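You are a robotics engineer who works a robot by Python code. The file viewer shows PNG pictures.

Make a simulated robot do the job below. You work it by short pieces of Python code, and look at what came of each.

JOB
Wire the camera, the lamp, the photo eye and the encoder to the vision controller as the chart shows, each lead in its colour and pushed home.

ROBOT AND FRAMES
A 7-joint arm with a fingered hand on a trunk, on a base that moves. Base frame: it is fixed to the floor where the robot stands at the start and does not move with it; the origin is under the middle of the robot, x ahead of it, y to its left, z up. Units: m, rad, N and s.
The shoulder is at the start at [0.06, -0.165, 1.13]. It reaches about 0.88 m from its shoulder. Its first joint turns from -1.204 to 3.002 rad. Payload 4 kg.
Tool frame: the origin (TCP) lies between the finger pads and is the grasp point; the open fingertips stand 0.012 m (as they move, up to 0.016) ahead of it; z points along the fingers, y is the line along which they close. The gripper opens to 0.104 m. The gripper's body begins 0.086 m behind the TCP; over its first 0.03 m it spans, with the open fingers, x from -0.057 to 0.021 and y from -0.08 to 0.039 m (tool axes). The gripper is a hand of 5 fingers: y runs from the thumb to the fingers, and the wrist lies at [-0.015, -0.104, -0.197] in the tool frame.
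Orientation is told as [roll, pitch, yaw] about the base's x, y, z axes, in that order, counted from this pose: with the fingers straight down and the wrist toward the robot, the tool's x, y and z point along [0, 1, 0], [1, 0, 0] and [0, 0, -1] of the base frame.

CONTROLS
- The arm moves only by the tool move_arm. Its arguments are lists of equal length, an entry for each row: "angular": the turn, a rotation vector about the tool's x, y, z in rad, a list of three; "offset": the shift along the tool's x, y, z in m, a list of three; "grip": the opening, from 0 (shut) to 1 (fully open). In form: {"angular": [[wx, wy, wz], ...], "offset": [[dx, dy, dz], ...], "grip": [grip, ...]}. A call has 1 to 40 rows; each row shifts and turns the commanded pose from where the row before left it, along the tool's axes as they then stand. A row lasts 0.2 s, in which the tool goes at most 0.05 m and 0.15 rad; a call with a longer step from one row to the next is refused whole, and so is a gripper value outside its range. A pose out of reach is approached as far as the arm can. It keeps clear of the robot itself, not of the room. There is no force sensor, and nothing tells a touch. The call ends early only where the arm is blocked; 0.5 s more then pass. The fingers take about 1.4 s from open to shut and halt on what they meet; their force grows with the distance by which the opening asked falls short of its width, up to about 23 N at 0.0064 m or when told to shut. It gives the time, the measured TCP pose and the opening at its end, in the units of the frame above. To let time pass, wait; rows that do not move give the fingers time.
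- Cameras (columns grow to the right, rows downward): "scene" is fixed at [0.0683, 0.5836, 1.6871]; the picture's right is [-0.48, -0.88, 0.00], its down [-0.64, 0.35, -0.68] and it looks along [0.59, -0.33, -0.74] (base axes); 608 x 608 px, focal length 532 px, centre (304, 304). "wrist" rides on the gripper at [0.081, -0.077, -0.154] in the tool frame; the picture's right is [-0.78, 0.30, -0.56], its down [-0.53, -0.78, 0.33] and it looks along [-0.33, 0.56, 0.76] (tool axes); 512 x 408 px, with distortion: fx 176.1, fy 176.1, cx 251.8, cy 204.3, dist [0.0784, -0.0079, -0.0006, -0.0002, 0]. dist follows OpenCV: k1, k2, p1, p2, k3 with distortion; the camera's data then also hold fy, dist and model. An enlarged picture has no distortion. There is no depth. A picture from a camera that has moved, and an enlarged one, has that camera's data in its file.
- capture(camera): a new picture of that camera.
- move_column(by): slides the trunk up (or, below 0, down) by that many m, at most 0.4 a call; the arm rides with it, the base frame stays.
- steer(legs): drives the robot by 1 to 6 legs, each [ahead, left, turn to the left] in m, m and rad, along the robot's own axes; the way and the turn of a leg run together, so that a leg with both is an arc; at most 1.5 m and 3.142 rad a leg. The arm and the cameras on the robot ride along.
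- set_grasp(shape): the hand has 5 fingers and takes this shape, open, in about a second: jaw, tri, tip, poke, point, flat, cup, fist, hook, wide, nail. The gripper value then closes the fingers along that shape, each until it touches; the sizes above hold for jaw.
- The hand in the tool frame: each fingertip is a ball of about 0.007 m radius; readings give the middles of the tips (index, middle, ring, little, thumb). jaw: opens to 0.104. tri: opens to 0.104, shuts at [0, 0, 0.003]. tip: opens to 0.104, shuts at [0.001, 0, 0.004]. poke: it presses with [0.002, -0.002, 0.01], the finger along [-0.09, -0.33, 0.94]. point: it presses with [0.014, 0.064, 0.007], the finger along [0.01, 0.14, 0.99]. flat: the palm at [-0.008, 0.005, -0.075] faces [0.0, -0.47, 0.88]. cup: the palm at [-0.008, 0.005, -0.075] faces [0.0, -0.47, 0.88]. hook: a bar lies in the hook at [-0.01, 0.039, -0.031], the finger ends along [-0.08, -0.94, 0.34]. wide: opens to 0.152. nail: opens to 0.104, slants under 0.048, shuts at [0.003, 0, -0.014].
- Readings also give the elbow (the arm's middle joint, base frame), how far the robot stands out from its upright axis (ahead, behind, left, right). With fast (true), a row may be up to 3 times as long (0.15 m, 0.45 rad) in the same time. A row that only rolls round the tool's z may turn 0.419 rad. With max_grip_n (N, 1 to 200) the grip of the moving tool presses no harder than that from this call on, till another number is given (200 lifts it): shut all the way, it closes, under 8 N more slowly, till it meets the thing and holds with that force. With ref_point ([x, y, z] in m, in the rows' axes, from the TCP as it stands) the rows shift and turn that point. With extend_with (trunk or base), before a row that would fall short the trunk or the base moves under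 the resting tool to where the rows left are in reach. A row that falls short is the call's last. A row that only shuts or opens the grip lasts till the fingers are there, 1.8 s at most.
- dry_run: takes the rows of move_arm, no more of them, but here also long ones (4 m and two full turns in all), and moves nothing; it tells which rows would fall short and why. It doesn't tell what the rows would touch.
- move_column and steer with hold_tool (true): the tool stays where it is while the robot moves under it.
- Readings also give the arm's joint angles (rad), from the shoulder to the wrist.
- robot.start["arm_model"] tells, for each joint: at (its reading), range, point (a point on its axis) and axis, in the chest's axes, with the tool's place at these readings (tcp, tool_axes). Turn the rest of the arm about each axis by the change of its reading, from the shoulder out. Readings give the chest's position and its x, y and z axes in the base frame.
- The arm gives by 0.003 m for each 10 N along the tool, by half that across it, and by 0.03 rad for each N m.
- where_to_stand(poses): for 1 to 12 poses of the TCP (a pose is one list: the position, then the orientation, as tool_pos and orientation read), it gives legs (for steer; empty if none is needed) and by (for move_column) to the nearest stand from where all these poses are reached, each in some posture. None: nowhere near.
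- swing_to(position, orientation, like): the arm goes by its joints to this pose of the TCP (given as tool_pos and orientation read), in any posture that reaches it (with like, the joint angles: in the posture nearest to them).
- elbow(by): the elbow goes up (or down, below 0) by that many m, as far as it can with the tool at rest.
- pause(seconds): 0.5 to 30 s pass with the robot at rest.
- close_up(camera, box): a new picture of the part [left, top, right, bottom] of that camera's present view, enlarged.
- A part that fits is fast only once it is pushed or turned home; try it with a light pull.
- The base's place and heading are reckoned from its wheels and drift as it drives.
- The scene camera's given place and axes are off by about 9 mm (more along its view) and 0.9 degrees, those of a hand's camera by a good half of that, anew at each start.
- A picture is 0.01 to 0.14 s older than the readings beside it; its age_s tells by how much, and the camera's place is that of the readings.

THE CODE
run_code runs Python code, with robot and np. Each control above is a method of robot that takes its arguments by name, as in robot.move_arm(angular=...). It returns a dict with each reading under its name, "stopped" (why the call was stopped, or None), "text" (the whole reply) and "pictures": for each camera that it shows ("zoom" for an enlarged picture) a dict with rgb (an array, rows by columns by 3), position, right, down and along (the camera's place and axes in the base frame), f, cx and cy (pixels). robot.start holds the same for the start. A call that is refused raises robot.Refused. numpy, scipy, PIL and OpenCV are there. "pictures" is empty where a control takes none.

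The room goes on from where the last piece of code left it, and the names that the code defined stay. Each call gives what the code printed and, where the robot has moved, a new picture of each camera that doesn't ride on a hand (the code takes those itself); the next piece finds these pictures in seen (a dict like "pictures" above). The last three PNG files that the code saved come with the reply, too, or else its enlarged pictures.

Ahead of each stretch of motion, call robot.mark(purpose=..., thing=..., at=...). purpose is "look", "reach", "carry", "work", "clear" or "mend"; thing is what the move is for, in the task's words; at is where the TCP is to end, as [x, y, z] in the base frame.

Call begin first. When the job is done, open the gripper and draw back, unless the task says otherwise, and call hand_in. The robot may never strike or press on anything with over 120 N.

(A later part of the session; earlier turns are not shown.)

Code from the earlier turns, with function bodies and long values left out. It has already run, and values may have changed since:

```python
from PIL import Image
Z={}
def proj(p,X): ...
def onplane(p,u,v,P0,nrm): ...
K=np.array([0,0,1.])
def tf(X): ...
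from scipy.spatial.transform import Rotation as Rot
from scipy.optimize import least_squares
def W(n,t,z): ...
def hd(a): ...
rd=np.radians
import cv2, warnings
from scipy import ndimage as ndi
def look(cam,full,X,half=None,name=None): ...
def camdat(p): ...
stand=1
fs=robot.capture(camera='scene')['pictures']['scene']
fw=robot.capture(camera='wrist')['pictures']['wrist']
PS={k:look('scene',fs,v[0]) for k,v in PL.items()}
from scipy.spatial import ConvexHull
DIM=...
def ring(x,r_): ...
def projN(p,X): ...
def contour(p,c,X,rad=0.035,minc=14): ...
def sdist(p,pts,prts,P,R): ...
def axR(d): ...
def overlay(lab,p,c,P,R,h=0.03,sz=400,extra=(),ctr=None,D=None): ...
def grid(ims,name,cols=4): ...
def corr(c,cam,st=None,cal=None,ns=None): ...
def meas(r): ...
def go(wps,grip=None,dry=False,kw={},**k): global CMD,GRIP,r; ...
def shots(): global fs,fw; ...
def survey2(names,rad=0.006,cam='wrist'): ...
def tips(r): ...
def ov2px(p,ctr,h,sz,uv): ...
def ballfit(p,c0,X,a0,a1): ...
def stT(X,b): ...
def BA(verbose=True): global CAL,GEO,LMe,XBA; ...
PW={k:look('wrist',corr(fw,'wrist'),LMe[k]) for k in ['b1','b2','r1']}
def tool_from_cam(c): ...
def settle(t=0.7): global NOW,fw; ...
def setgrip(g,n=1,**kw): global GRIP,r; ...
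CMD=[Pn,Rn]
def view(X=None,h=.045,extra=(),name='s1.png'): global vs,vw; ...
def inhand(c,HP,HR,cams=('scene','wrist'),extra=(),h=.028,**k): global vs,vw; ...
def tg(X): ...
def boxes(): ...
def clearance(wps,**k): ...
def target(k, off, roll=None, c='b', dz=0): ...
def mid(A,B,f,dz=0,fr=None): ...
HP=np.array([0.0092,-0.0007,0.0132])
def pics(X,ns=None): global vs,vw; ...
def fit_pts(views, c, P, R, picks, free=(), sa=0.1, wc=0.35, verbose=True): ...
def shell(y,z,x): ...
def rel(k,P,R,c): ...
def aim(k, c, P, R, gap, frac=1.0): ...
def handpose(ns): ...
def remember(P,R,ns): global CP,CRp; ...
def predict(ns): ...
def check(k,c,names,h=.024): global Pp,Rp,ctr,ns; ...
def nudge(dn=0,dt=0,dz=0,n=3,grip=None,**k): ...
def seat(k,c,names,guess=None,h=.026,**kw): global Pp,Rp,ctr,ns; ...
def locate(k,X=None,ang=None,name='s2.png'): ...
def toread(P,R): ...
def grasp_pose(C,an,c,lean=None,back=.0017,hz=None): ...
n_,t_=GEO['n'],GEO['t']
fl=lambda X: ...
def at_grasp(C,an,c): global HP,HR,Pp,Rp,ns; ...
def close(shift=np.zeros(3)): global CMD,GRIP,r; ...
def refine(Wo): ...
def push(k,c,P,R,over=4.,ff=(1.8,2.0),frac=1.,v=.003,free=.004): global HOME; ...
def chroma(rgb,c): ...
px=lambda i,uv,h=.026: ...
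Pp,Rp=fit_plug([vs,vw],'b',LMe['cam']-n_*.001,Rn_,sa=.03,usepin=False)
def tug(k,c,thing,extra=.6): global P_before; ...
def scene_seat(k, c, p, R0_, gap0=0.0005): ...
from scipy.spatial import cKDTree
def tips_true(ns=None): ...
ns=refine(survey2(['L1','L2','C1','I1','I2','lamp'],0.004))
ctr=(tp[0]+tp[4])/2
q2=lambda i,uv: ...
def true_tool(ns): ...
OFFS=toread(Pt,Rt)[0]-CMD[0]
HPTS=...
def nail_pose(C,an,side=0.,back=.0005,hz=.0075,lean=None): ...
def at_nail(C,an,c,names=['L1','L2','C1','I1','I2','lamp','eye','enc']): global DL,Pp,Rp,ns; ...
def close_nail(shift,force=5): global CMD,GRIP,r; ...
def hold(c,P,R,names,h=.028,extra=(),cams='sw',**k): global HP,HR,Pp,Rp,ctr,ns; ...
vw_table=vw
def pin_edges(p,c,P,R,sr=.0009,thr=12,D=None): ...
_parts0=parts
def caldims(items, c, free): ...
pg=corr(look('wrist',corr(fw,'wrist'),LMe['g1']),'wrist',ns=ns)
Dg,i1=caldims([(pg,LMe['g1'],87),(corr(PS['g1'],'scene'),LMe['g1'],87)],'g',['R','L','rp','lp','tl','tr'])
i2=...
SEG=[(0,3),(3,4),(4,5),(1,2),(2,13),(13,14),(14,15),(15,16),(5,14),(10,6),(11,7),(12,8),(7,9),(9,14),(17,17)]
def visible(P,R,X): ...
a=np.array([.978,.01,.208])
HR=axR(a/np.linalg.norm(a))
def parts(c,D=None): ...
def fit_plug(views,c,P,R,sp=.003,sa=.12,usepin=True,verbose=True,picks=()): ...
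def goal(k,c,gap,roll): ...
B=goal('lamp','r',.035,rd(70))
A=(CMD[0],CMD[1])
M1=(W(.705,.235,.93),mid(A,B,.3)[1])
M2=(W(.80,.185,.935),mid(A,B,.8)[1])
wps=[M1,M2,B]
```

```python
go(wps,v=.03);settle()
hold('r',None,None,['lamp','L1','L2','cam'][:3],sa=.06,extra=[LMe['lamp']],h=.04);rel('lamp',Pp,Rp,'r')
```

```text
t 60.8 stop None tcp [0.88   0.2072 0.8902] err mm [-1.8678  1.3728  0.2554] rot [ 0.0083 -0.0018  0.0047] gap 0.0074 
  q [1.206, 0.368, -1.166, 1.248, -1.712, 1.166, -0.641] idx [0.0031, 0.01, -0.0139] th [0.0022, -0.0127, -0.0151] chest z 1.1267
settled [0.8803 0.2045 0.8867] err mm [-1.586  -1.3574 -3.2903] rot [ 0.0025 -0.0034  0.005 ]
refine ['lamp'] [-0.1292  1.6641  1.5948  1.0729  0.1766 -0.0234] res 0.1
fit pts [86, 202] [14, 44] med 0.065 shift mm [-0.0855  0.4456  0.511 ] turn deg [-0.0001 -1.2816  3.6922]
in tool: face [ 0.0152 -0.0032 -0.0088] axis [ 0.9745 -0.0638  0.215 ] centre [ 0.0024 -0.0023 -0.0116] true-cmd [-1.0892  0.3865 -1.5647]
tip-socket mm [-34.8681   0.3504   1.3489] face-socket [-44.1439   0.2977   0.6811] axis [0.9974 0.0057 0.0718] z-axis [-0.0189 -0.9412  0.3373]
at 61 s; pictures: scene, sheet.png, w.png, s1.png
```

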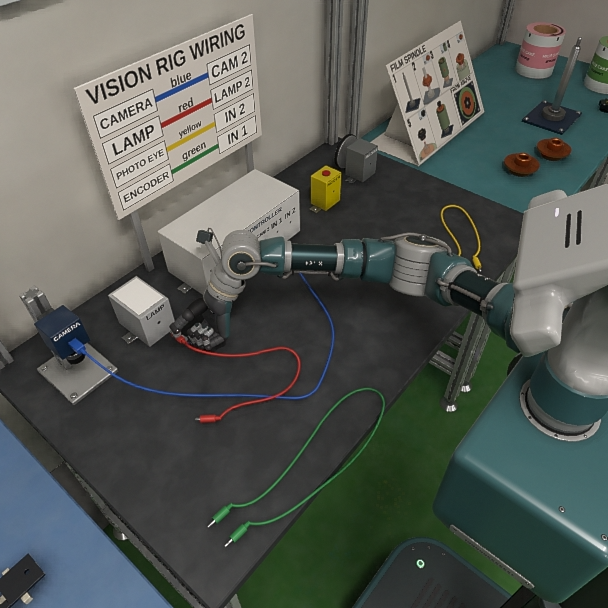

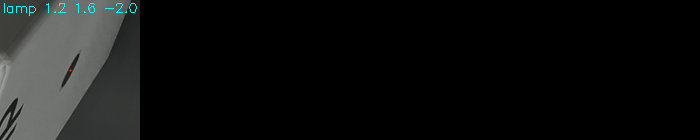

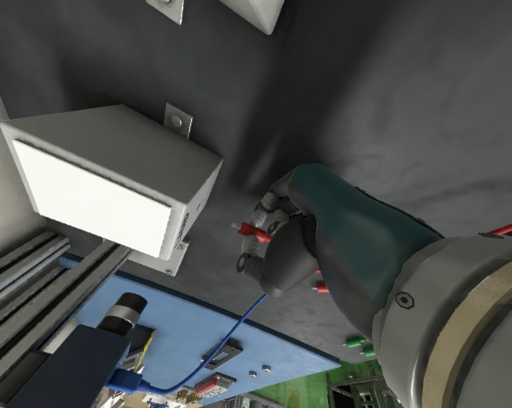

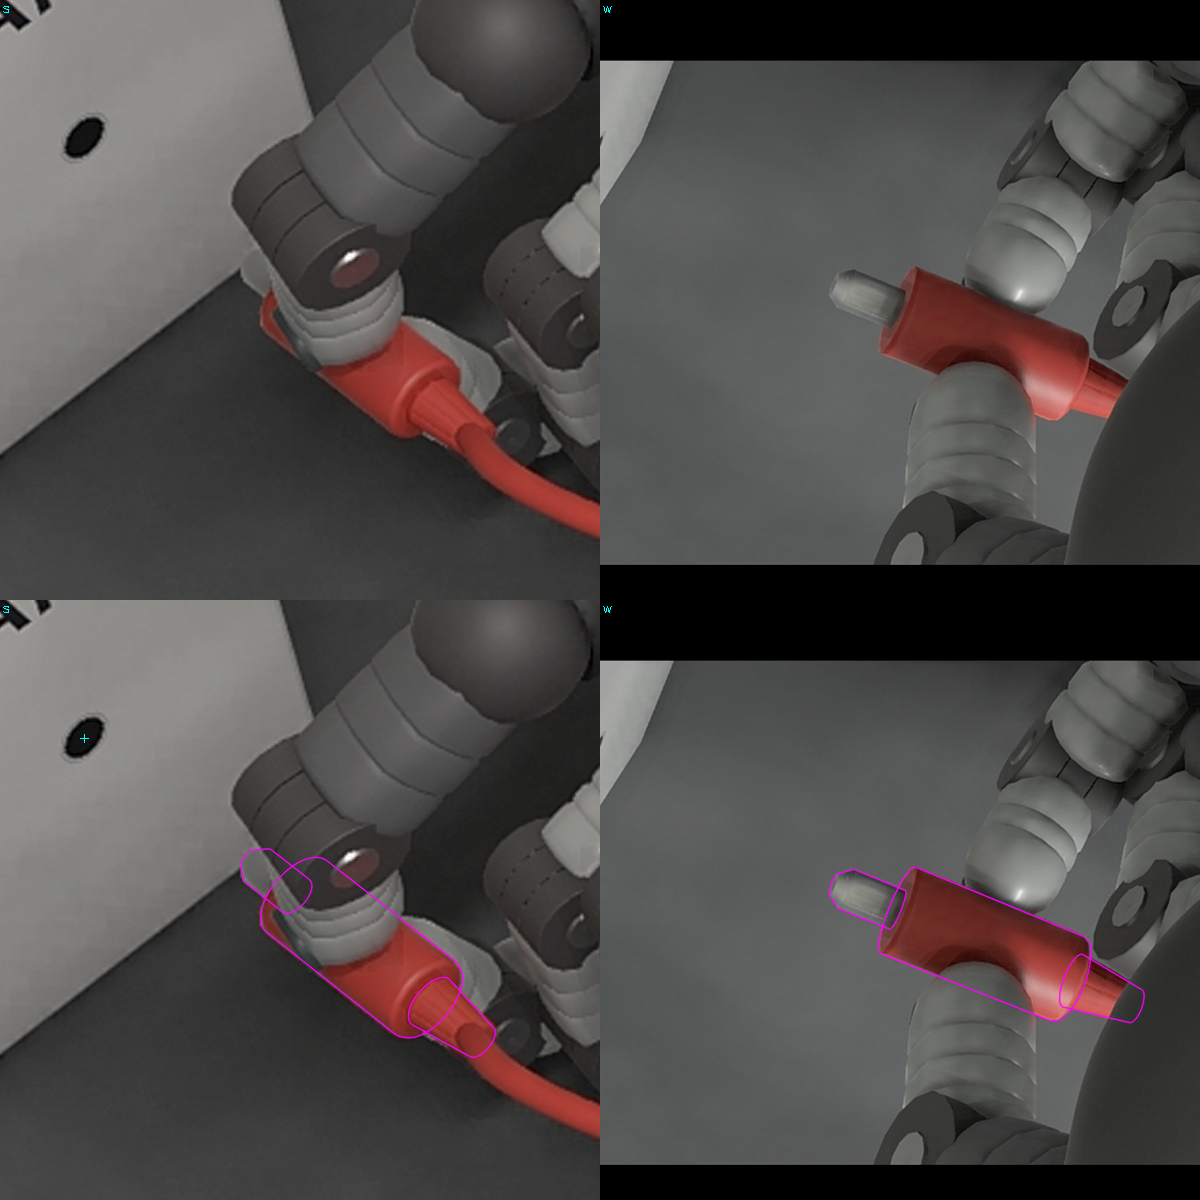

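```python
Zs={k:corr(Z[k],'scene') for k in('lamp','eye','ctrl')}
O=LMe['lamp']
print('lamp corners',[(tg(onplane(Zs['lamp'],*uv,O,n_))-tg(O))*1e3 for uv in[(246,358),(415,234),(303,527),(464,404)]])
print('ctrl corners',[(tg(onplane(Zs['ctrl'],*uv,LMe['C2'],n_))-tg(LMe['C2']))*1e3 for uv in[(63,402),(552,54),(104,605),(557,258)]])
print('eye',[(tg(onplane(Zs['eye'],*uv,LMe['eye'],n_))-tg(LMe['eye']))*1e3 for uv in[(221,384),(312,319),(218,551),(304,487)]])
print('enc',[(tg(onplane(Zs['eye'],*uv,LMe['enc'],n_))-tg(LMe['enc']))*1e3 for uv in[(455,213),(534,156),(443,377),(519,321)]])
def wray(fc,u,v):
    Km=np.array([[fc['f'],0,fc['cx']],[0,fc['f'],fc['cy']],[0,0,1]]);x,y=cv2.undistortPointsIter(np.array([[[u,v]]],float),Km,np.array(fc['dist']),None,None,(3,50,1e-9))[0,0]
    return fc['along']+fc['right']*x+fc['down']*y
def patch(p,X,h=.007,n=70):
    g=np.linspace(-h,h,n);a,b=np.meshgrid(g,g);Q=X+a.reshape(-1,1)*n_+b.reshape(-1,1)*t_;uv=projN(p,Q)-.5
    return ndi.map_coordinates(ndi.gaussian_filter(p['rgb'].astype(np.float32).mean(2),.6),[uv[:,1],uv[:,0]],order=1,mode='nearest').reshape(n,n).astype(np.float32)
MK={}
def marks(items):
    MK.clear();fc=corr(fw,'wrist',ns=ns);ims=[]
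    for i,it in enumerate(items):
        if len(it)==2: uv,z=it;d=wray(fc,*uv);X=fc['position']+d*(z-fc['position'][2])/d[2]
        else: X=np.array(it)
        p=look('wrist',fc,X)
        if p is None: continue
        p=corr(p,'wrist',ns=ns);MK['_m%d'%i]=patch(p,X);LMe['_m%d'%i]=X;ims.append(cv2.resize(MK['_m%d'%i],(140,140)))
    Image.fromarray(np.hstack(ims).astype(np.uint8)).save('marks.png')
def track():
    fc=corr(fw,'wrist');out={}
    for k,tp_ in MK.items():
        X=LMe[k];raw=look('wrist',fc,X)
        if raw is None: continue
        p=corr(raw,'wrist');st=.014/69;big=patch(p,X,.007+25*st,120);m=cv2.matchTemplate(big,tp_,cv2.TM_CCOEFF_NORMED);j,i=np.unravel_index(m.argmax(),m.shape)
        if m.max()<.8 or not(0<i<50 and 0<j<50): print('lost',k,m.max());continue
        di=.5*(m[j,i-1]-m[j,i+1])/(m[j,i-1]-2*m[j,i]+m[j,i+1]);dj=.5*(m[j-1,i]-m[j+1,i])/(m[j-1,i]-2*m[j,i]+m[j+1,i])
        Y=X+n_*(i+di-25)*st+t_*(j+dj-25)*st;out[k]=(camdat(raw),*proj(p,Y),m.max());print(k,'%.2f'%m.max(),(tg(Y-X)*1e3)[:2],end='; ')
    return out
ztop=onplane(Zs['lamp'],246,358,O,n_)[2]
marks([((178,121),GEO['zt']+.003),((171,209),ztop+.002),((160,258),ztop+.002),((172,21),GEO['zt']+.002)])
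```

```text
lamp corners [array([ 0.    , 33.4477, 40.6135]), array([  0.    , -34.0894,  40.8726]), array([  0.    ,  34.8328, -42.3855]), array([  0.    , -33.8874, -42.9407])]
ctrl corners [array([  0.    , 172.3687,  69.8876]), array([  -0.    , -124.2393,   70.0473]), array([ -0.    , 172.7966, -46.2563]), array([   0.    , -124.521 ,  -47.7636])]
eye [array([-0.    , 31.2267, 40.8176]), array([  0.    , -28.5784,  40.1327]), array([  0.    ,  30.7035, -41.8879]), array([  0.    , -28.4121, -43.1664])]
enc [array([ 0.    , 31.5424, 41.0028]), array([  0.    , -27.1042,  40.6722]), array([  0.    ,  30.397 , -41.6477]), array([  0.    , -28.4853, -43.1591])]
at 61 s; pictures: marks.png
```

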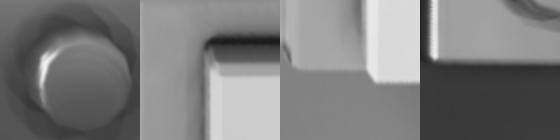

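```python
def aim(k,c,P,R,gap,frac=1.):
    if c=='b': Rd=Rot.from_rotvec(n_*np.pi/2).as_matrix()@axR(n_)@R.T
    else: v_=np.cross(R[:,0],n_);Rd=Rot.from_rotvec(v_/max(np.linalg.norm(v_),1e-9)*np.arcsin(np.linalg.norm(v_))).as_matrix()
    Rd=Rot.from_rotvec(Rot.from_matrix(Rd).as_rotvec()*frac).as_matrix()
    tip=P+R[:,0]*DIM[c]['lp'];gl=LMe[k]-n_*gap
    Rb=Rot.from_rotvec([0,0,CAL['st'].get(stand,np.zeros(3))[2]]).as_matrix();tcp=true_tool(ns)[0]
    return CMD[0]+Rb.T@(gl+Rd@(tcp-tip)-tcp),Rb.T@Rd@Rb@CMD[1]
def near(k,c,names=(),h=.026,**kw):
    global ns,Pp,Rp,ctr,HP,HR
    o=track();o.update(survey2(list(names),0.003));ns=refine(o);P,R=predict(ns);print('predicted:',end=' ');rel(k,P,R,c);ctr=P+R[:,0]*.002;pics(ctr,ns)
    Pp,Rp=fit_plug([v_ for v_ in(vs,vw) if v_],c,P,R,sa=.04,**kw);remember(Pp,Rp,ns);rel(k,Pp,Rp,c)
    Pt,Rt=true_tool(ns);HP=Rt.T@(Pp-Pt);HR=Rt.T@Rp
    print('in tool: face',HP,'axis',HR[:,0],'true-cmd',tf(toread(Pt,Rt)[0]-CMD[0])*1e3)
    grid([overlay(a,v_,c_,Pp,Rp,h=h,sz=500,ctr=ctr,extra=[LMe[k]] if c_ else()) for c_ in(None,c) for a,v_ in(('s',vs),('w',vw)) if v_],'s1.png',2)
B=aim('lamp','r',Pp,Rp,.003);clearance([B])
go([B],v=.008);settle();near('lamp','r')
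```

```text
{'ctrl': (0.0243, 0, 17), 'lamp': (0.0142, 0, 13), 'table': (0.0073, 0, 4)}
t 62.6 stop None tcp [0.9103 0.2063 0.888 ] err mm [-2.9778  0.1924 -2.1942] rot [-0.0013 -0.0038  0.0081] gap 0.0074 
  q [1.26, 0.26, -1.15, 0.991, -1.641, 1.234, -0.761] idx [0.0031, 0.01, -0.0139] th [0.0022, -0.0134, -0.0148] chest z 1.1267
settled [0.9113 0.2054 0.8881] err mm [-1.9679 -0.7186 -2.1075] rot [-0.001  -0.0053  0.0065]
_m0 0.96 [-1.1596 -0.8794]; _m1 0.97 [-0.0909 -0.9295]; _m2 0.81 [-0.352  -0.6379]; _m3 0.99 [-0.6678 -1.0252]; refine ['_m0', '_m1', '_m2', '_m3'] [-0.6341  0.9106 -0.0044  1.3538 -5.4454 -0.7282] res 3.5
predicted: tip-socket mm [-3.3754 -0.0131 -0.6726] face-socket [-12.6752  -0.0234  -0.7392] axis [1.     0.0011 0.0072] z-axis [-0.0014 -0.9392  0.3433]
fit pts [87, 199] [3, 10] med 0.071 shift mm [ 0.2186 -0.6139 -0.1322] turn deg [ 0.0002  0.2359 -1.015 ]
tip-socket mm [-3.1665 -0.6798 -1.2101] face-socket [-12.4659  -0.6695  -1.1088] axis [ 0.9999 -0.0011 -0.0109] z-axis [ 0.0027 -0.9392  0.3433]
in tool: face [ 0.0156 -0.0026 -0.0092] axis [ 0.9746 -0.0462  0.2192] true-cmd [-1.4264  0.3109 -2.4885]
at 63 s; pictures: scene, w.png, s1.png
```

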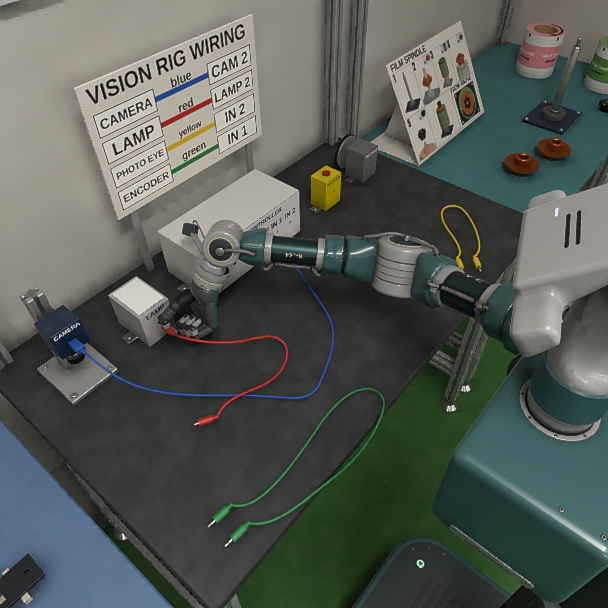

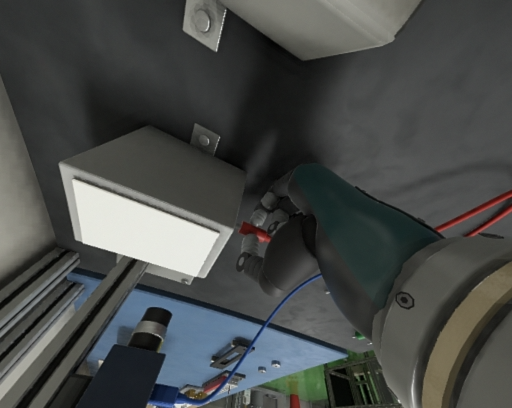

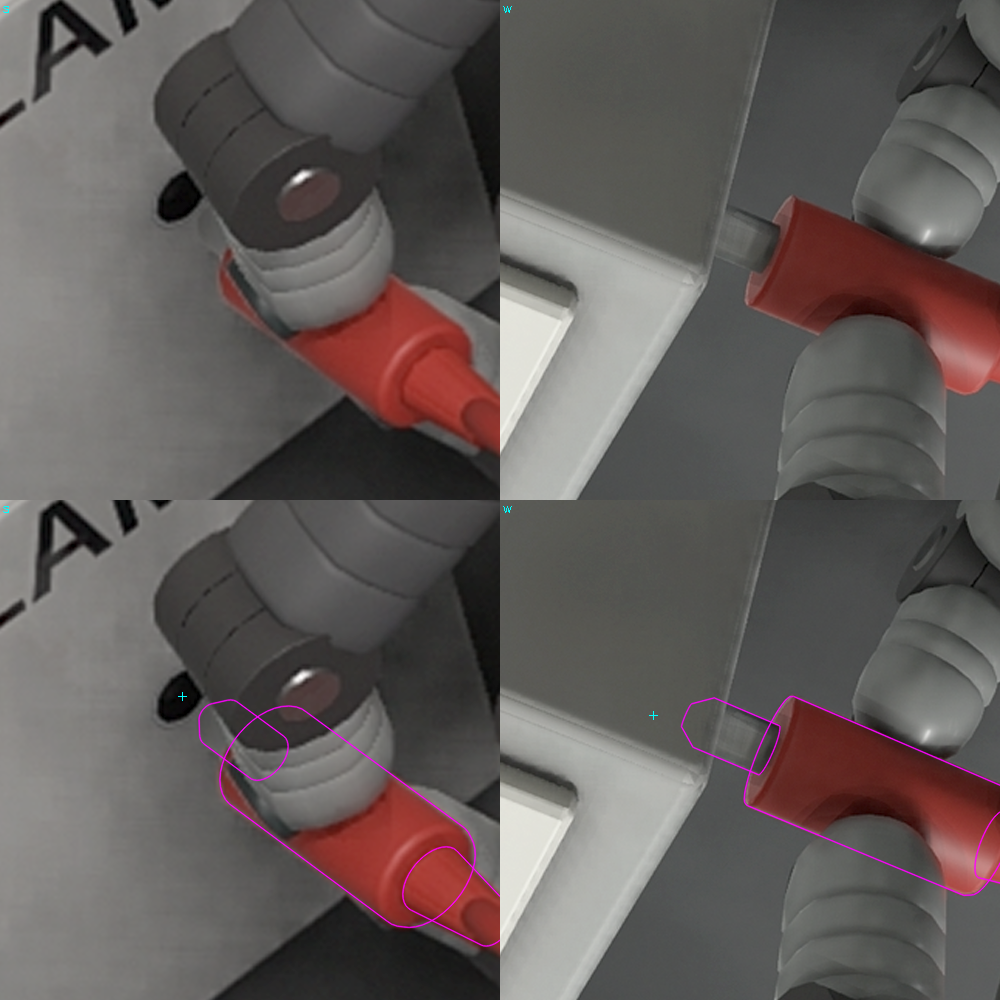

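```python
P1=Pp+(t_*.0002+K*.00015);A=aim('lamp','r',P1,Rp,.0015,0);B=aim('lamp','r',P1,Rp,-.004,0);HOME=aim('lamp','r',P1,Rp,-.009,0)
robot.mark(purpose='work',thing='red plug into the lamp',at=fl(HOME[0]))
go([A,B],v=.002,ease=False);settle();near('lamp','r',usepin=False)
```

```text
t 64.0 stop None tcp [0.9179 0.2079 0.8906] err mm [-2.5731  1.2472 -0.6543] rot [-0.0003 -0.004   0.0071] gap 0.0082 
  q [1.271, 0.237, -1.148, 0.942, -1.634, 1.237, -0.787] idx [0.0031, 0.01, -0.0139] th [0.0019, -0.013, -0.0159] chest z 1.1267
settled [0.917  0.2062 0.8886] err mm [-3.4648 -0.4859 -2.6813] rot [-0.0022 -0.0045  0.0051]
_m0 0.96 [-2.0624 -1.2847]; _m1 0.96 [-0.5235 -1.5102]; _m2 0.85 [-1.0082 -1.8375]; _m3 0.99 [-1.6247 -1.2064]; refine ['_m0', '_m1', '_m2', '_m3'] [-0.1371  1.1659  0.532   2.5257 -6.6738 -1.239 ] res 3.7
predicted: tip-socket mm [ 3.3056  0.1737 -0.1501] face-socket [-5.9939  0.2024 -0.056 ] axis [ 0.9999 -0.0031 -0.0101] z-axis [ 0.0006 -0.939   0.3438]
fit pts [88, 152] [0, 0] med 0.096 shift mm [-1.2821 -0.177   0.1591] turn deg [ 0.0001 -0.4138  0.1529]
tip-socket mm [ 2.0211 -0.1163  0.121 ] face-socket [-7.2785 -0.0331  0.1687] axis [ 0.9999 -0.0089 -0.0051] z-axis [-0.0066 -0.939   0.3438]
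in tool: face [ 0.0144 -0.0027 -0.0098] axis [ 0.976  -0.0488  0.2121] true-cmd [-2.0992  0.7193 -2.519 ]
at 64 s; pictures: scene, w.png, s1.png
```

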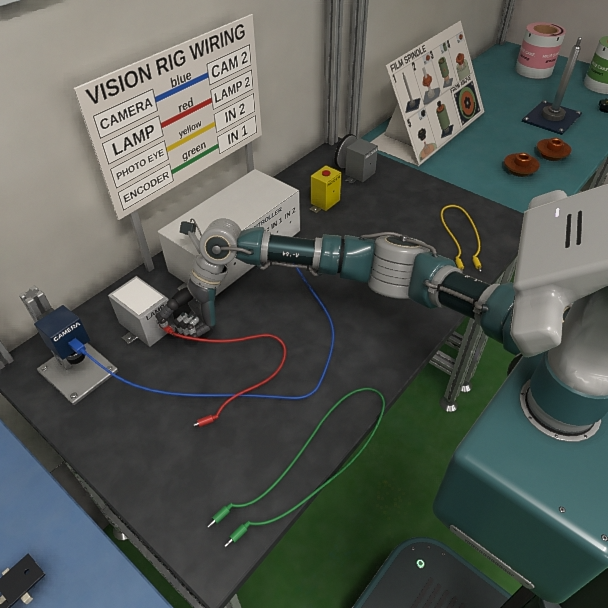

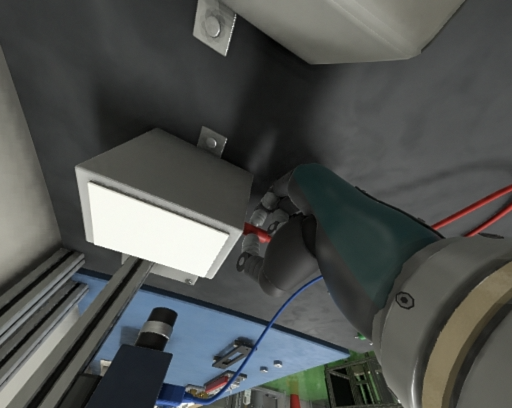

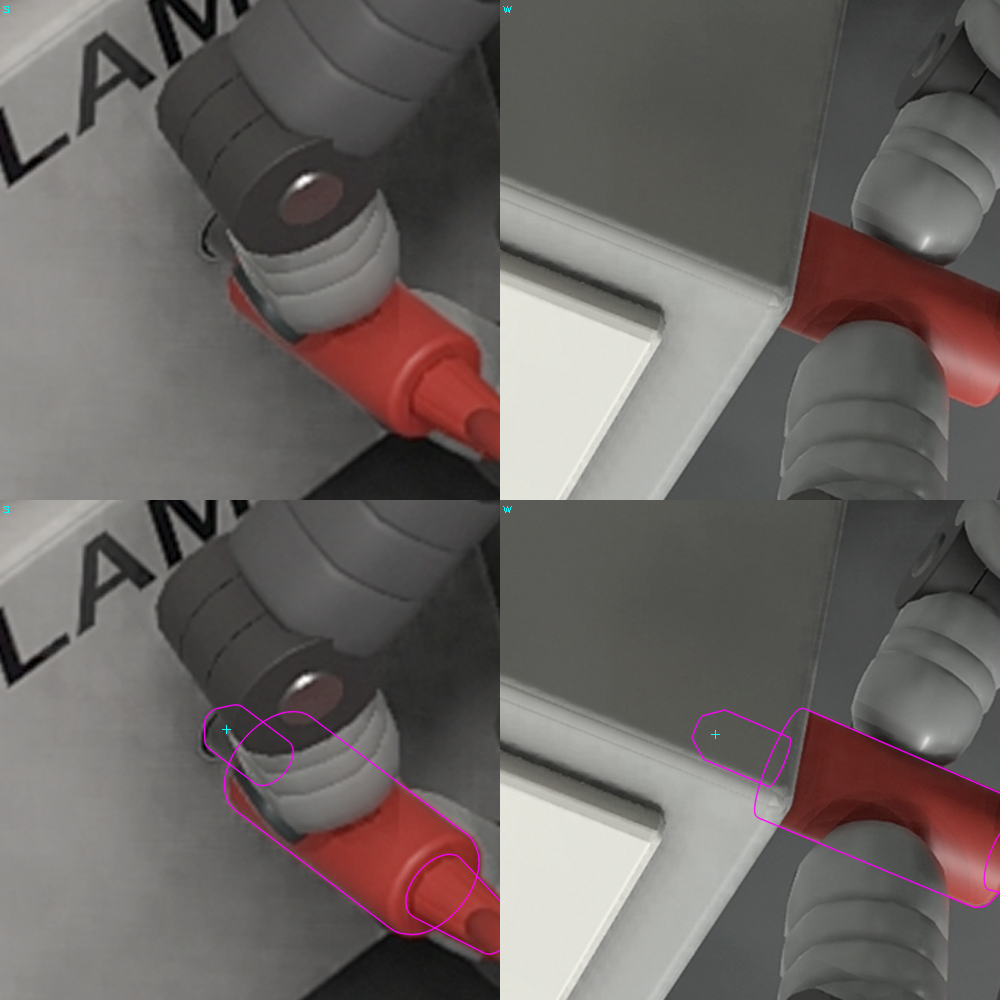

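```python
setgrip(0.,n=2,max_grip_n=16);settle();near('lamp','r',usepin=False)
```

```text
t 64.9 stop None tcp [0.9174 0.2065 0.8888] err mm [-3.0084 -0.1918 -2.4543] rot [-0.0022 -0.0029  0.006 ] gap 0.0056 
  q [1.271, 0.239, -1.148, 0.942, -1.635, 1.237, -0.785] idx [0.0068, 0.0085, -0.0129] th [0.0023, -0.0109, -0.0145] chest z 1.1267
settled [0.9179 0.2052 0.8878] err mm [-2.5168 -1.4621 -3.4461] rot [-0.0023 -0.0016  0.0044]
_m0 0.95 [-1.9241 -2.0506]; _m1 0.95 [ 0.1399 -3.0256]; _m2 0.86 [-0.5161 -4.1326]; _m3 0.98 [-1.5476 -1.5116]; refine ['_m0', '_m1', '_m2', '_m3'] [-0.4023  1.3662  1.6669  1.9553 -5.8975 -1.4296] res 5.4
predicted: tip-socket mm [ 2.6989 -0.8623  0.4211] face-socket [-6.6002 -0.7708  0.5042] axis [ 0.9999 -0.0098 -0.0089] z-axis [-0.0062 -0.9389  0.3442]
fit pts [84, 140] [0, 0] med 0.078 shift mm [-0.2138  1.0969  0.4048] turn deg [ 0.     -0.1802 -1.7385]
tip-socket mm [ 2.4822 -0.0629  0.2109] face-socket [-6.8091  0.1531  0.5487] axis [ 0.9991 -0.0232 -0.0363] z-axis [-0.0093 -0.9388  0.3442]
in tool: face [ 0.014 -0.003 -0.009] axis [ 0.9777 -0.0185  0.2093] true-cmd [-1.4243  0.0009 -2.1367]
at 66 s; pictures: scene, w.png, s1.png
```

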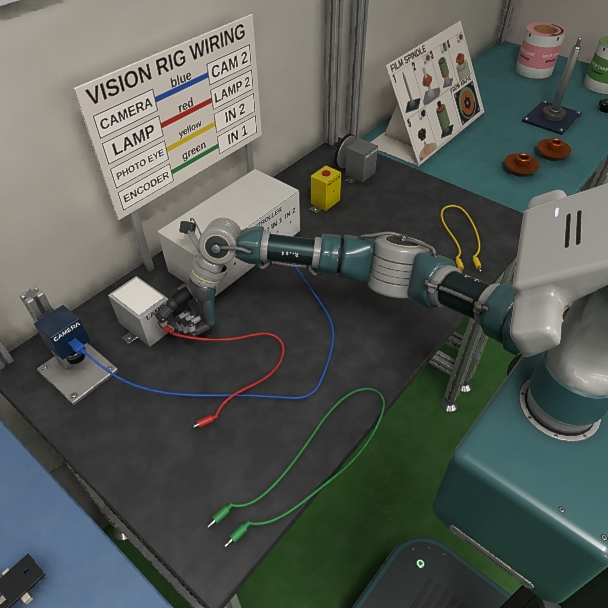

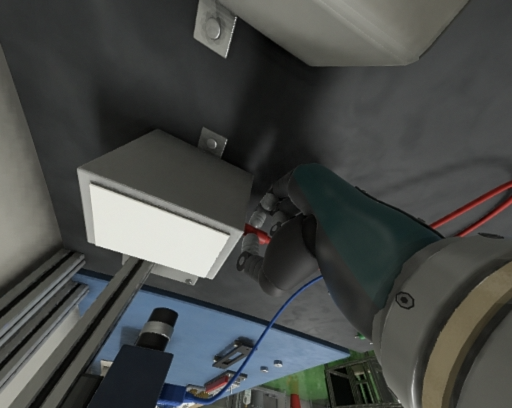

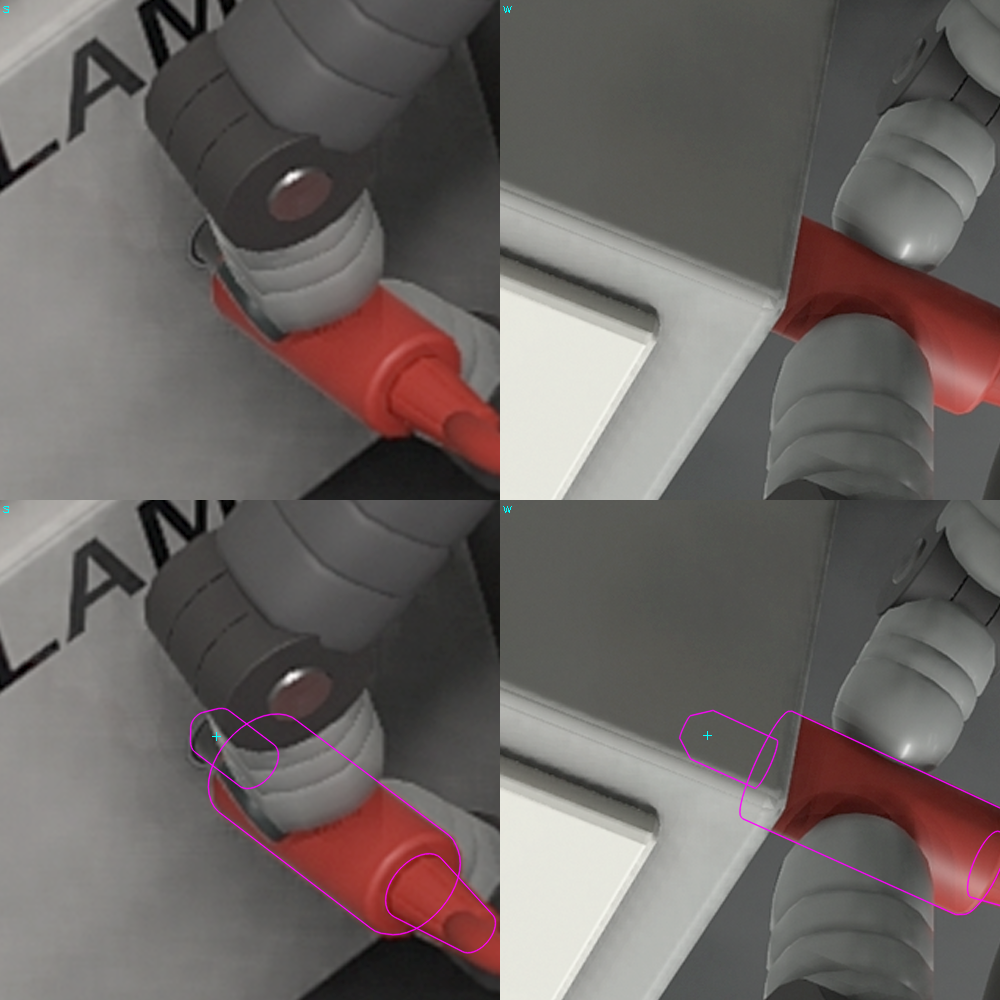

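```python
HOME=(CMD[0]+n_*.006,CMD[1])
go([(CMD[0]+n_*.0098,CMD[1])],v=.0025,ease=False,kw=dict(max_grip_n=22));settle();near('lamp','r',usepin=False)
```

```text
t 66.8 stop None tcp [0.9257 0.2077 0.8891] err mm [-4.5659  0.8352 -2.1543] rot [-0.0016  0.0005  0.0053] gap 0.0055 
  q [1.285, 0.204, -1.145, 0.862, -1.621, 1.244, -0.831] idx [0.0037, 0.0096, -0.0138] th [0.0009, -0.0118, -0.0159] chest z 1.1271
settled [0.9238 0.2062 0.89  ] err mm [-6.4157 -0.5851 -1.24  ] rot [-0.0023  0.0002  0.0074]
_m0 0.93 [-2.103  -0.8665]; _m1 0.95 [-0.9601 -0.1391]; _m2 0.87 [-1.6006  0.8196]; _m3 0.98 [-1.3518 -1.2833]; refine ['_m0', '_m1', '_m2', '_m3'] [-0.2641  1.5318 -0.7612  1.205  -7.3514 -1.6016] res 4.6
predicted: tip-socket mm [ 8.7805  0.8912 -0.2277] face-socket [-0.5111  1.0813  0.1173] axis [ 0.9991 -0.0204 -0.0371] z-axis [-0.0064 -0.9385  0.3453]
fit pts [88, 98] [0, 0] med 0.131 shift mm [-3.1071 -0.2251 -0.4299] turn deg [ 0.0001 -2.2922  2.9311]
tip-socket mm [5.6656 0.2656 0.7303] face-socket [-3.624   0.6403  0.5003] axis [ 0.9989 -0.0403  0.0247] z-axis [-0.0464 -0.9372  0.3456]
in tool: face [ 0.011  -0.0031 -0.0102] axis [ 0.9831 -0.0695  0.1695] true-cmd [-4.9721  0.8375 -2.5788]
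at 67 s; pictures: scene, w.png, s1.png
```

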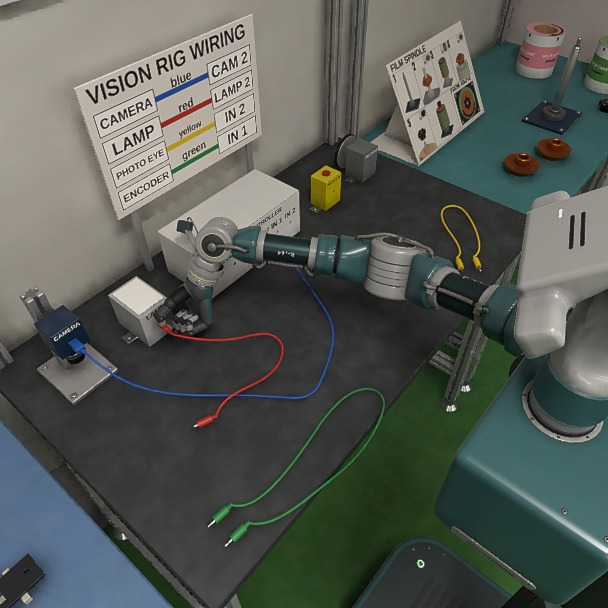

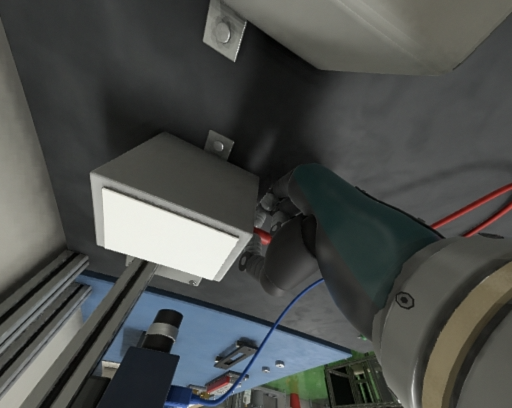

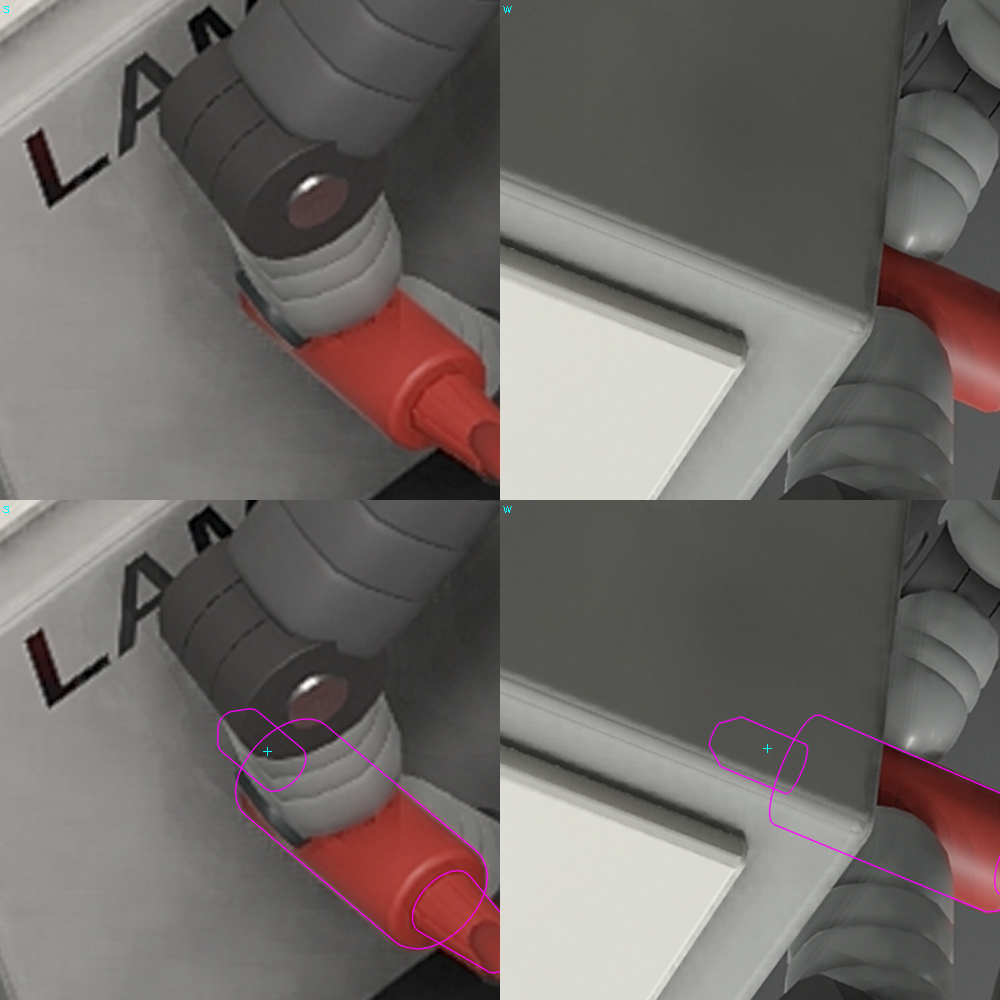

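```python
nudge(3.5,-0.9,0.9);near('lamp','r',usepin=False)
```

```text
t 67.6 stop None tcp [0.9296 0.2083 0.8913] err mm [-4.0982  2.3219 -0.8543] rot [-0.0035  0.0012  0.0053] gap 0.0055 
  q [1.29, 0.194, -1.143, 0.838, -1.618, 1.246, -0.846] idx [0.0037, 0.0096, -0.0138] th [0.0009, -0.0118, -0.0159] chest z 1.1256
settled [0.9282 0.2068 0.8881] err mm [-5.5243  0.8608 -4.1018] rot [-0.0023 -0.0008  0.0056]
_m0 0.92 [-1.7446 -0.7111]; _m1 0.90 [ 0.6646 -1.4674]; _m2 0.87 [-0.3232 -2.2212]; _m3 0.98 [-1.1926 -0.3646]; refine ['_m0', '_m1', '_m2', '_m3'] [-0.2979  0.3972  1.4301  1.0899 -6.7456 -1.6534] res 8.1
predicted: tip-socket mm [ 9.5372 -0.2615  1.0118] face-socket [0.2484 0.1299 0.7776] axis [ 0.9988 -0.0421  0.0252] z-axis [-0.0482 -0.9372  0.3455]
fit pts [88, 80] [0, 0] med 0.073 shift mm [-0.0593 -0.2931 -0.2468] turn deg [ 0.0002  1.5509 -1.406 ]
tip-socket mm [ 9.4929 -0.1745  0.0381] face-socket [0.1961 0.0599 0.1051] axis [ 0.9997 -0.0252 -0.0072] z-axis [-0.0212 -0.9381  0.3457]
in tool: face [ 0.011  -0.0024 -0.01  ] axis [ 0.9795 -0.0451  0.1964] true-cmd [-4.5834  1.2493 -3.2013]
at 68 s; pictures: scene, w.png, s1.png
```

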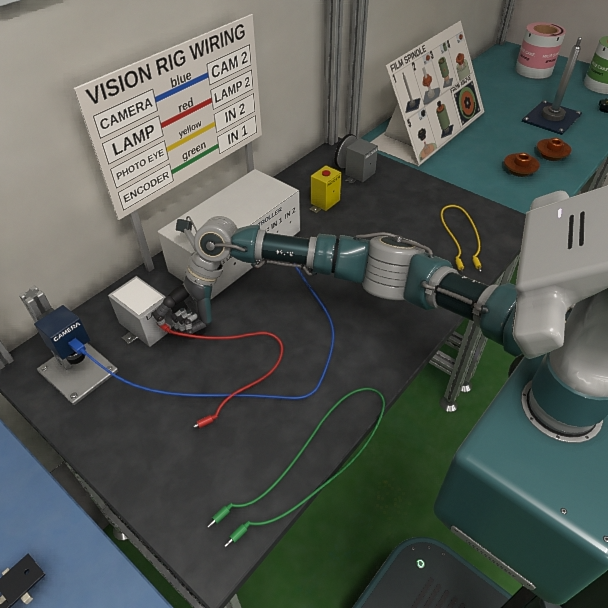

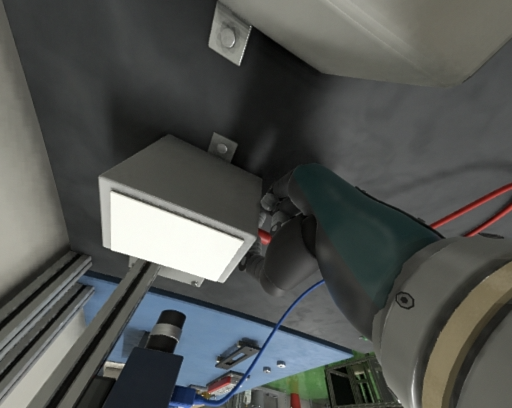

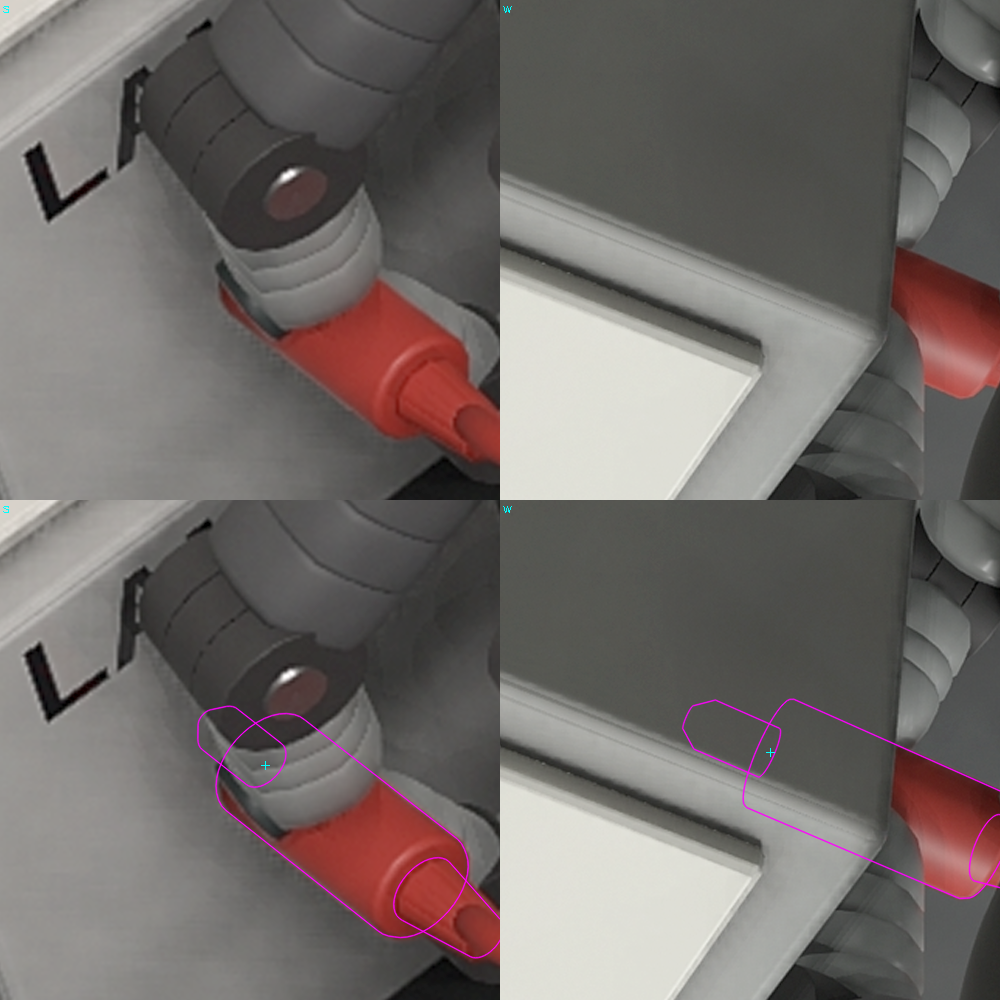

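```python
def sshot(k): 
    shots();return corr(look('scene',corr(fs,'scene'),LMe[k]-n_*.015),'scene')
def moved(a,b,k,c):
    # shift of the plug's outline along the socket's axis between two scene pictures, mm (+ = inward)
    X=LMe[k]-n_*.024;A_,sc_=contour(a,c,X,.014);B_,_=contour(b,c,X,.014);T_=cKDTree(A_)
    e=np.array(proj(a,X+n_*.001))-proj(a,X);f_=np.array([-e[1],e[0]])/np.linalg.norm(e)*sc_*.001;best=(9,)
    for u in np.arange(-4,4,.05):
        for v in np.arange(-1,1.01,.1):
            m=np.minimum(T_.query(B_-e*u-f_*v)[0]/sc_*1e3,.35).mean()
            if m<best[0]: best=(m,u,v)
    print('plug moved in by %.2f mm, sideways %.2f (misfit %.2f)'%(best[1],best[2],best[0]));return best[1]
a=sshot('lamp');nudge(1.5,-.3,0,n=2);b=sshot('lamp');moved(a,b,'lamp','r')
X=LMe['lamp']-n_*.015
grid([overlay(l,v_,None,X,np.eye(3),h=.026,sz=500,ctr=X) for l,v_ in(('before',a),('after',b))],'s1.png',2)
```

```text
t 68.0 stop None tcp [0.9297 0.2083 0.8913] err mm [-5.5088  2.5648 -0.8543] rot [-0.0035  0.0012  0.0053] gap 0.0055 
  q [1.292, 0.192, -1.143, 0.831, -1.618, 1.248, -0.85] idx [0.0037, 0.0096, -0.0138] th [0.0009, -0.0118, -0.0159] chest z 1.1259
settled [0.9283 0.2069 0.8881] err mm [-6.9664  1.1501 -4.0222] rot [-0.0024 -0.0009  0.0062]
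plug moved in by 0.80 mm, sideways 0.30 (misfit 0.18)
at 68 s; pictures: scene, w.png, s1.png
```

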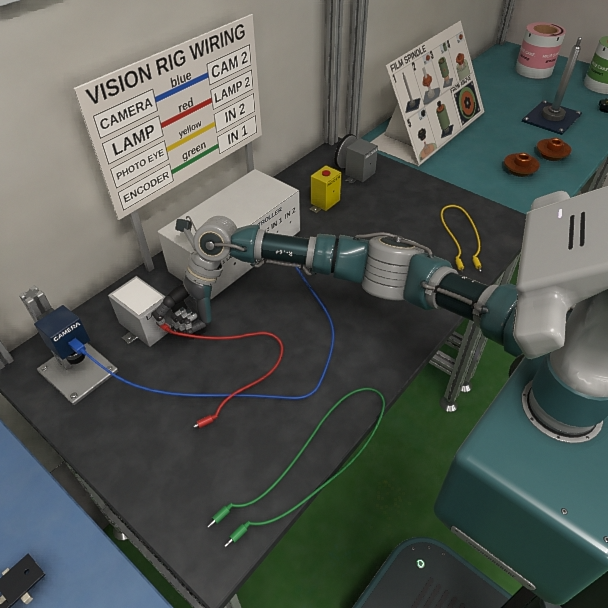

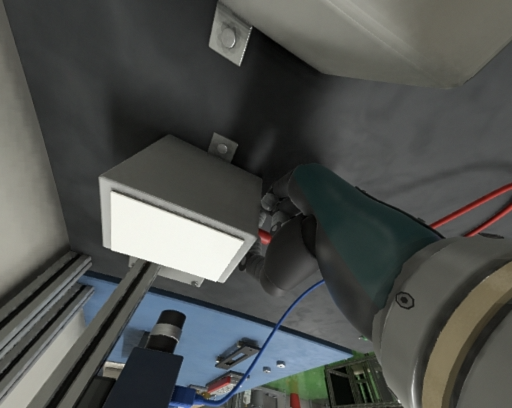

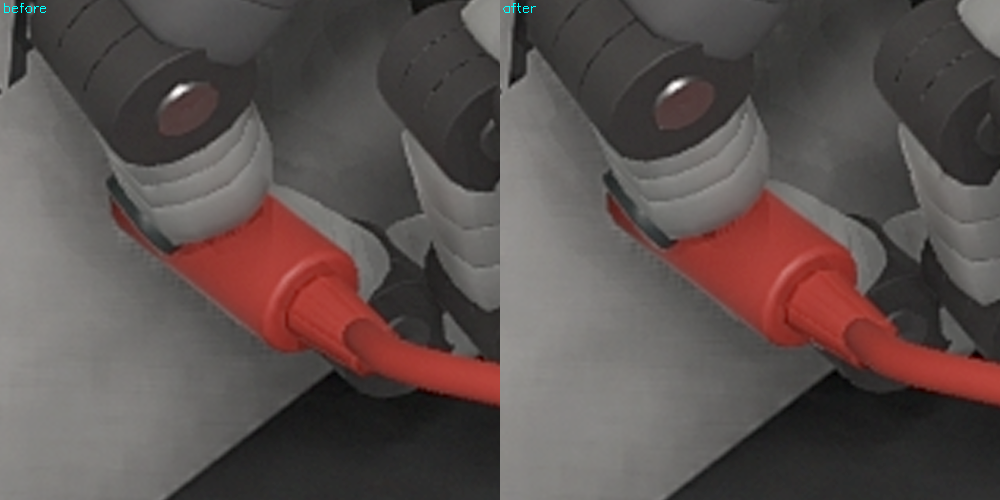

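```python
a=b;nudge(1.5,0,0,n=2);b=sshot('lamp');moved(a,b,'lamp','r')
near('lamp','r',usepin=False)
grid([overlay(l,v_,None,X,np.eye(3),h=.026,sz=500,ctr=X) for l,v_ in(('before',a),('after',b))],'s1.png',2)
```

```text
t 68.8 stop None tcp [0.9297 0.2076 0.89  ] err mm [-7.033   1.911  -2.1543] rot [-0.0035  0.0012  0.0053] gap 0.0055 
  q [1.293, 0.185, -1.141, 0.815, -1.614, 1.248, -0.86] idx [0.0035, 0.0093, -0.0129] th [0.0009, -0.0118, -0.0159] chest z 1.1267
settled [0.9287 0.2057 0.8876] err mm [-8.0776 -0.0429 -4.5498] rot [-0.0043  0.0012  0.0077]
plug moved in by -0.10 mm, sideways 0.10 (misfit 0.13)
_m0 0.91 [-2.2324 -1.9072]; _m1 0.88 [ 0.5311 -2.6829]; _m2 0.87 [-0.4778 -3.8473]; _m3 0.98 [-1.6424 -1.3891]; refine ['_m0', '_m1', '_m2', '_m3'] [-0.3038  1.3288  1.7385  1.887  -6.9329 -1.3483] res 9.0
predicted: tip-socket mm [10.3184 -0.3486 -0.0534] face-socket [ 1.0212 -0.1362  0.0281] axis [ 0.9997 -0.0228 -0.0088] z-axis [-0.0184 -0.9377  0.347 ]
fit pts [90, 68] [0, 0] med 0.055 shift mm [-0.3983 -0.2791  0.0981] turn deg [0.0002 0.9067 1.2153]
tip-socket mm [ 9.9225 -0.1236  0.3681] face-socket [ 0.6226 -0.1176  0.3157] axis [ 1.     -0.0006  0.0056] z-axis [-0.0026 -0.9379  0.3469]
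in tool: face [ 0.0106 -0.0027 -0.0102] axis [ 0.9751 -0.0663  0.2116] true-cmd [-6.7946  1.2917 -3.2794]
at 69 s; pictures: scene, w.png, s1.png
```

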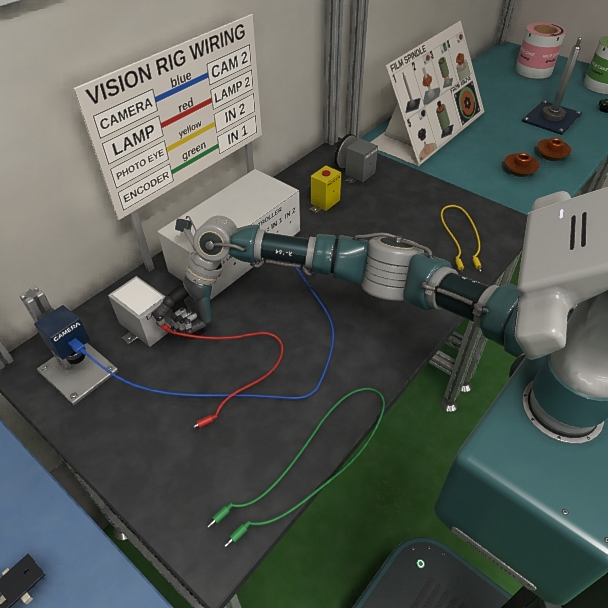

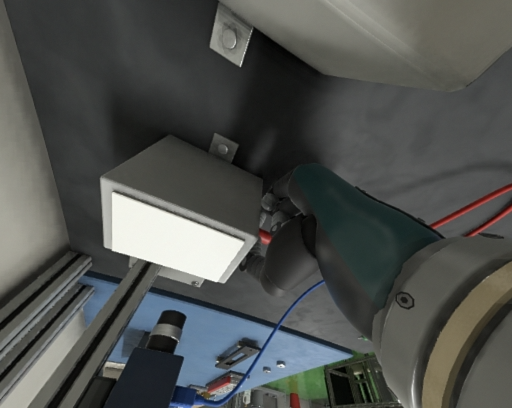

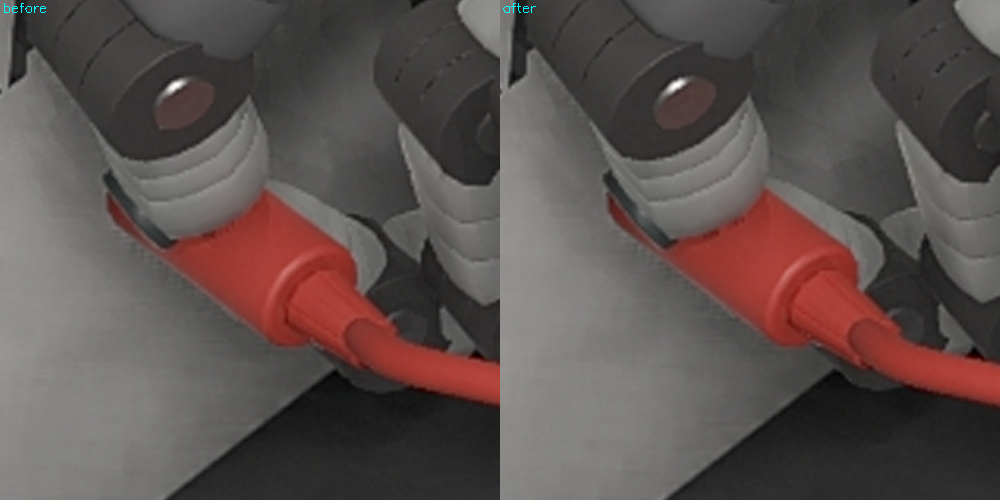

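```python
robot.mark(purpose='work',thing='light pull on the red plug in the lamp',at=fl(CMD[0]-n_*.0085))
a=b;nudge(-8.8,.8,-.8);b=sshot('lamp');moved(a,b,'lamp','r')
near('lamp','r',usepin=False)
grid([overlay(l,v_,None,X,np.eye(3),h=.026,sz=500,ctr=X) for l,v_ in(('pushed',a),('pulled',b))],'s1.png',2)
```

```text
t 70.3 stop None tcp [0.9273 0.207  0.8905] err mm [-0.5875  0.6339 -0.8543] rot [-0.0012 -0.0035  0.005 ] gap 0.0047 
  q [1.285, 0.215, -1.145, 0.883, -1.625, 1.243, -0.822] idx [0.0035, 0.0093, -0.0129] th [0.004, -0.0116, -0.0149] chest z 1.1272
settled [0.9251 0.2057 0.89  ] err mm [-2.8063 -0.6488 -1.325 ] rot [-0.0025 -0.0045  0.0062]
plug moved in by 0.60 mm, sideways 0.60 (misfit 0.21)
_m0 0.93 [-2.5658 -0.6546]; _m1 0.93 [-0.9307 -0.5607]; _m2 0.87 [-1.6464 -0.3133]; _m3 0.98 [-1.9237 -0.8157]; refine ['_m0', '_m1', '_m2', '_m3'] [ 0.06    1.1275  0.1393  1.6868 -8.5891 -2.0567] res 4.9
predicted: tip-socket mm [ 6.8622 -0.4424  1.1501] face-socket [-2.4369 -0.4161  1.0304] axis [ 0.9999 -0.0028  0.0129] z-axis [-0.0071 -0.9382  0.3461]
fit pts [87, 101] [0, 0] med 0.082 shift mm [2.8105 0.3731 0.5139] turn deg [ 0.0002  0.9691 -2.636 ]
tip-socket mm [ 9.6651 -0.1113  0.5637] face-socket [ 0.3712 -0.0845  0.8999] axis [ 0.9993 -0.0029 -0.0361] z-axis [ 0.0098 -0.9382  0.3459]
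in tool: face [ 0.0133 -0.0028 -0.0093] axis [ 0.9733 -0.0203  0.2286] true-cmd [-0.9685  0.3047 -1.8242]
at 70 s; pictures: scene, w.png, s1.png
```

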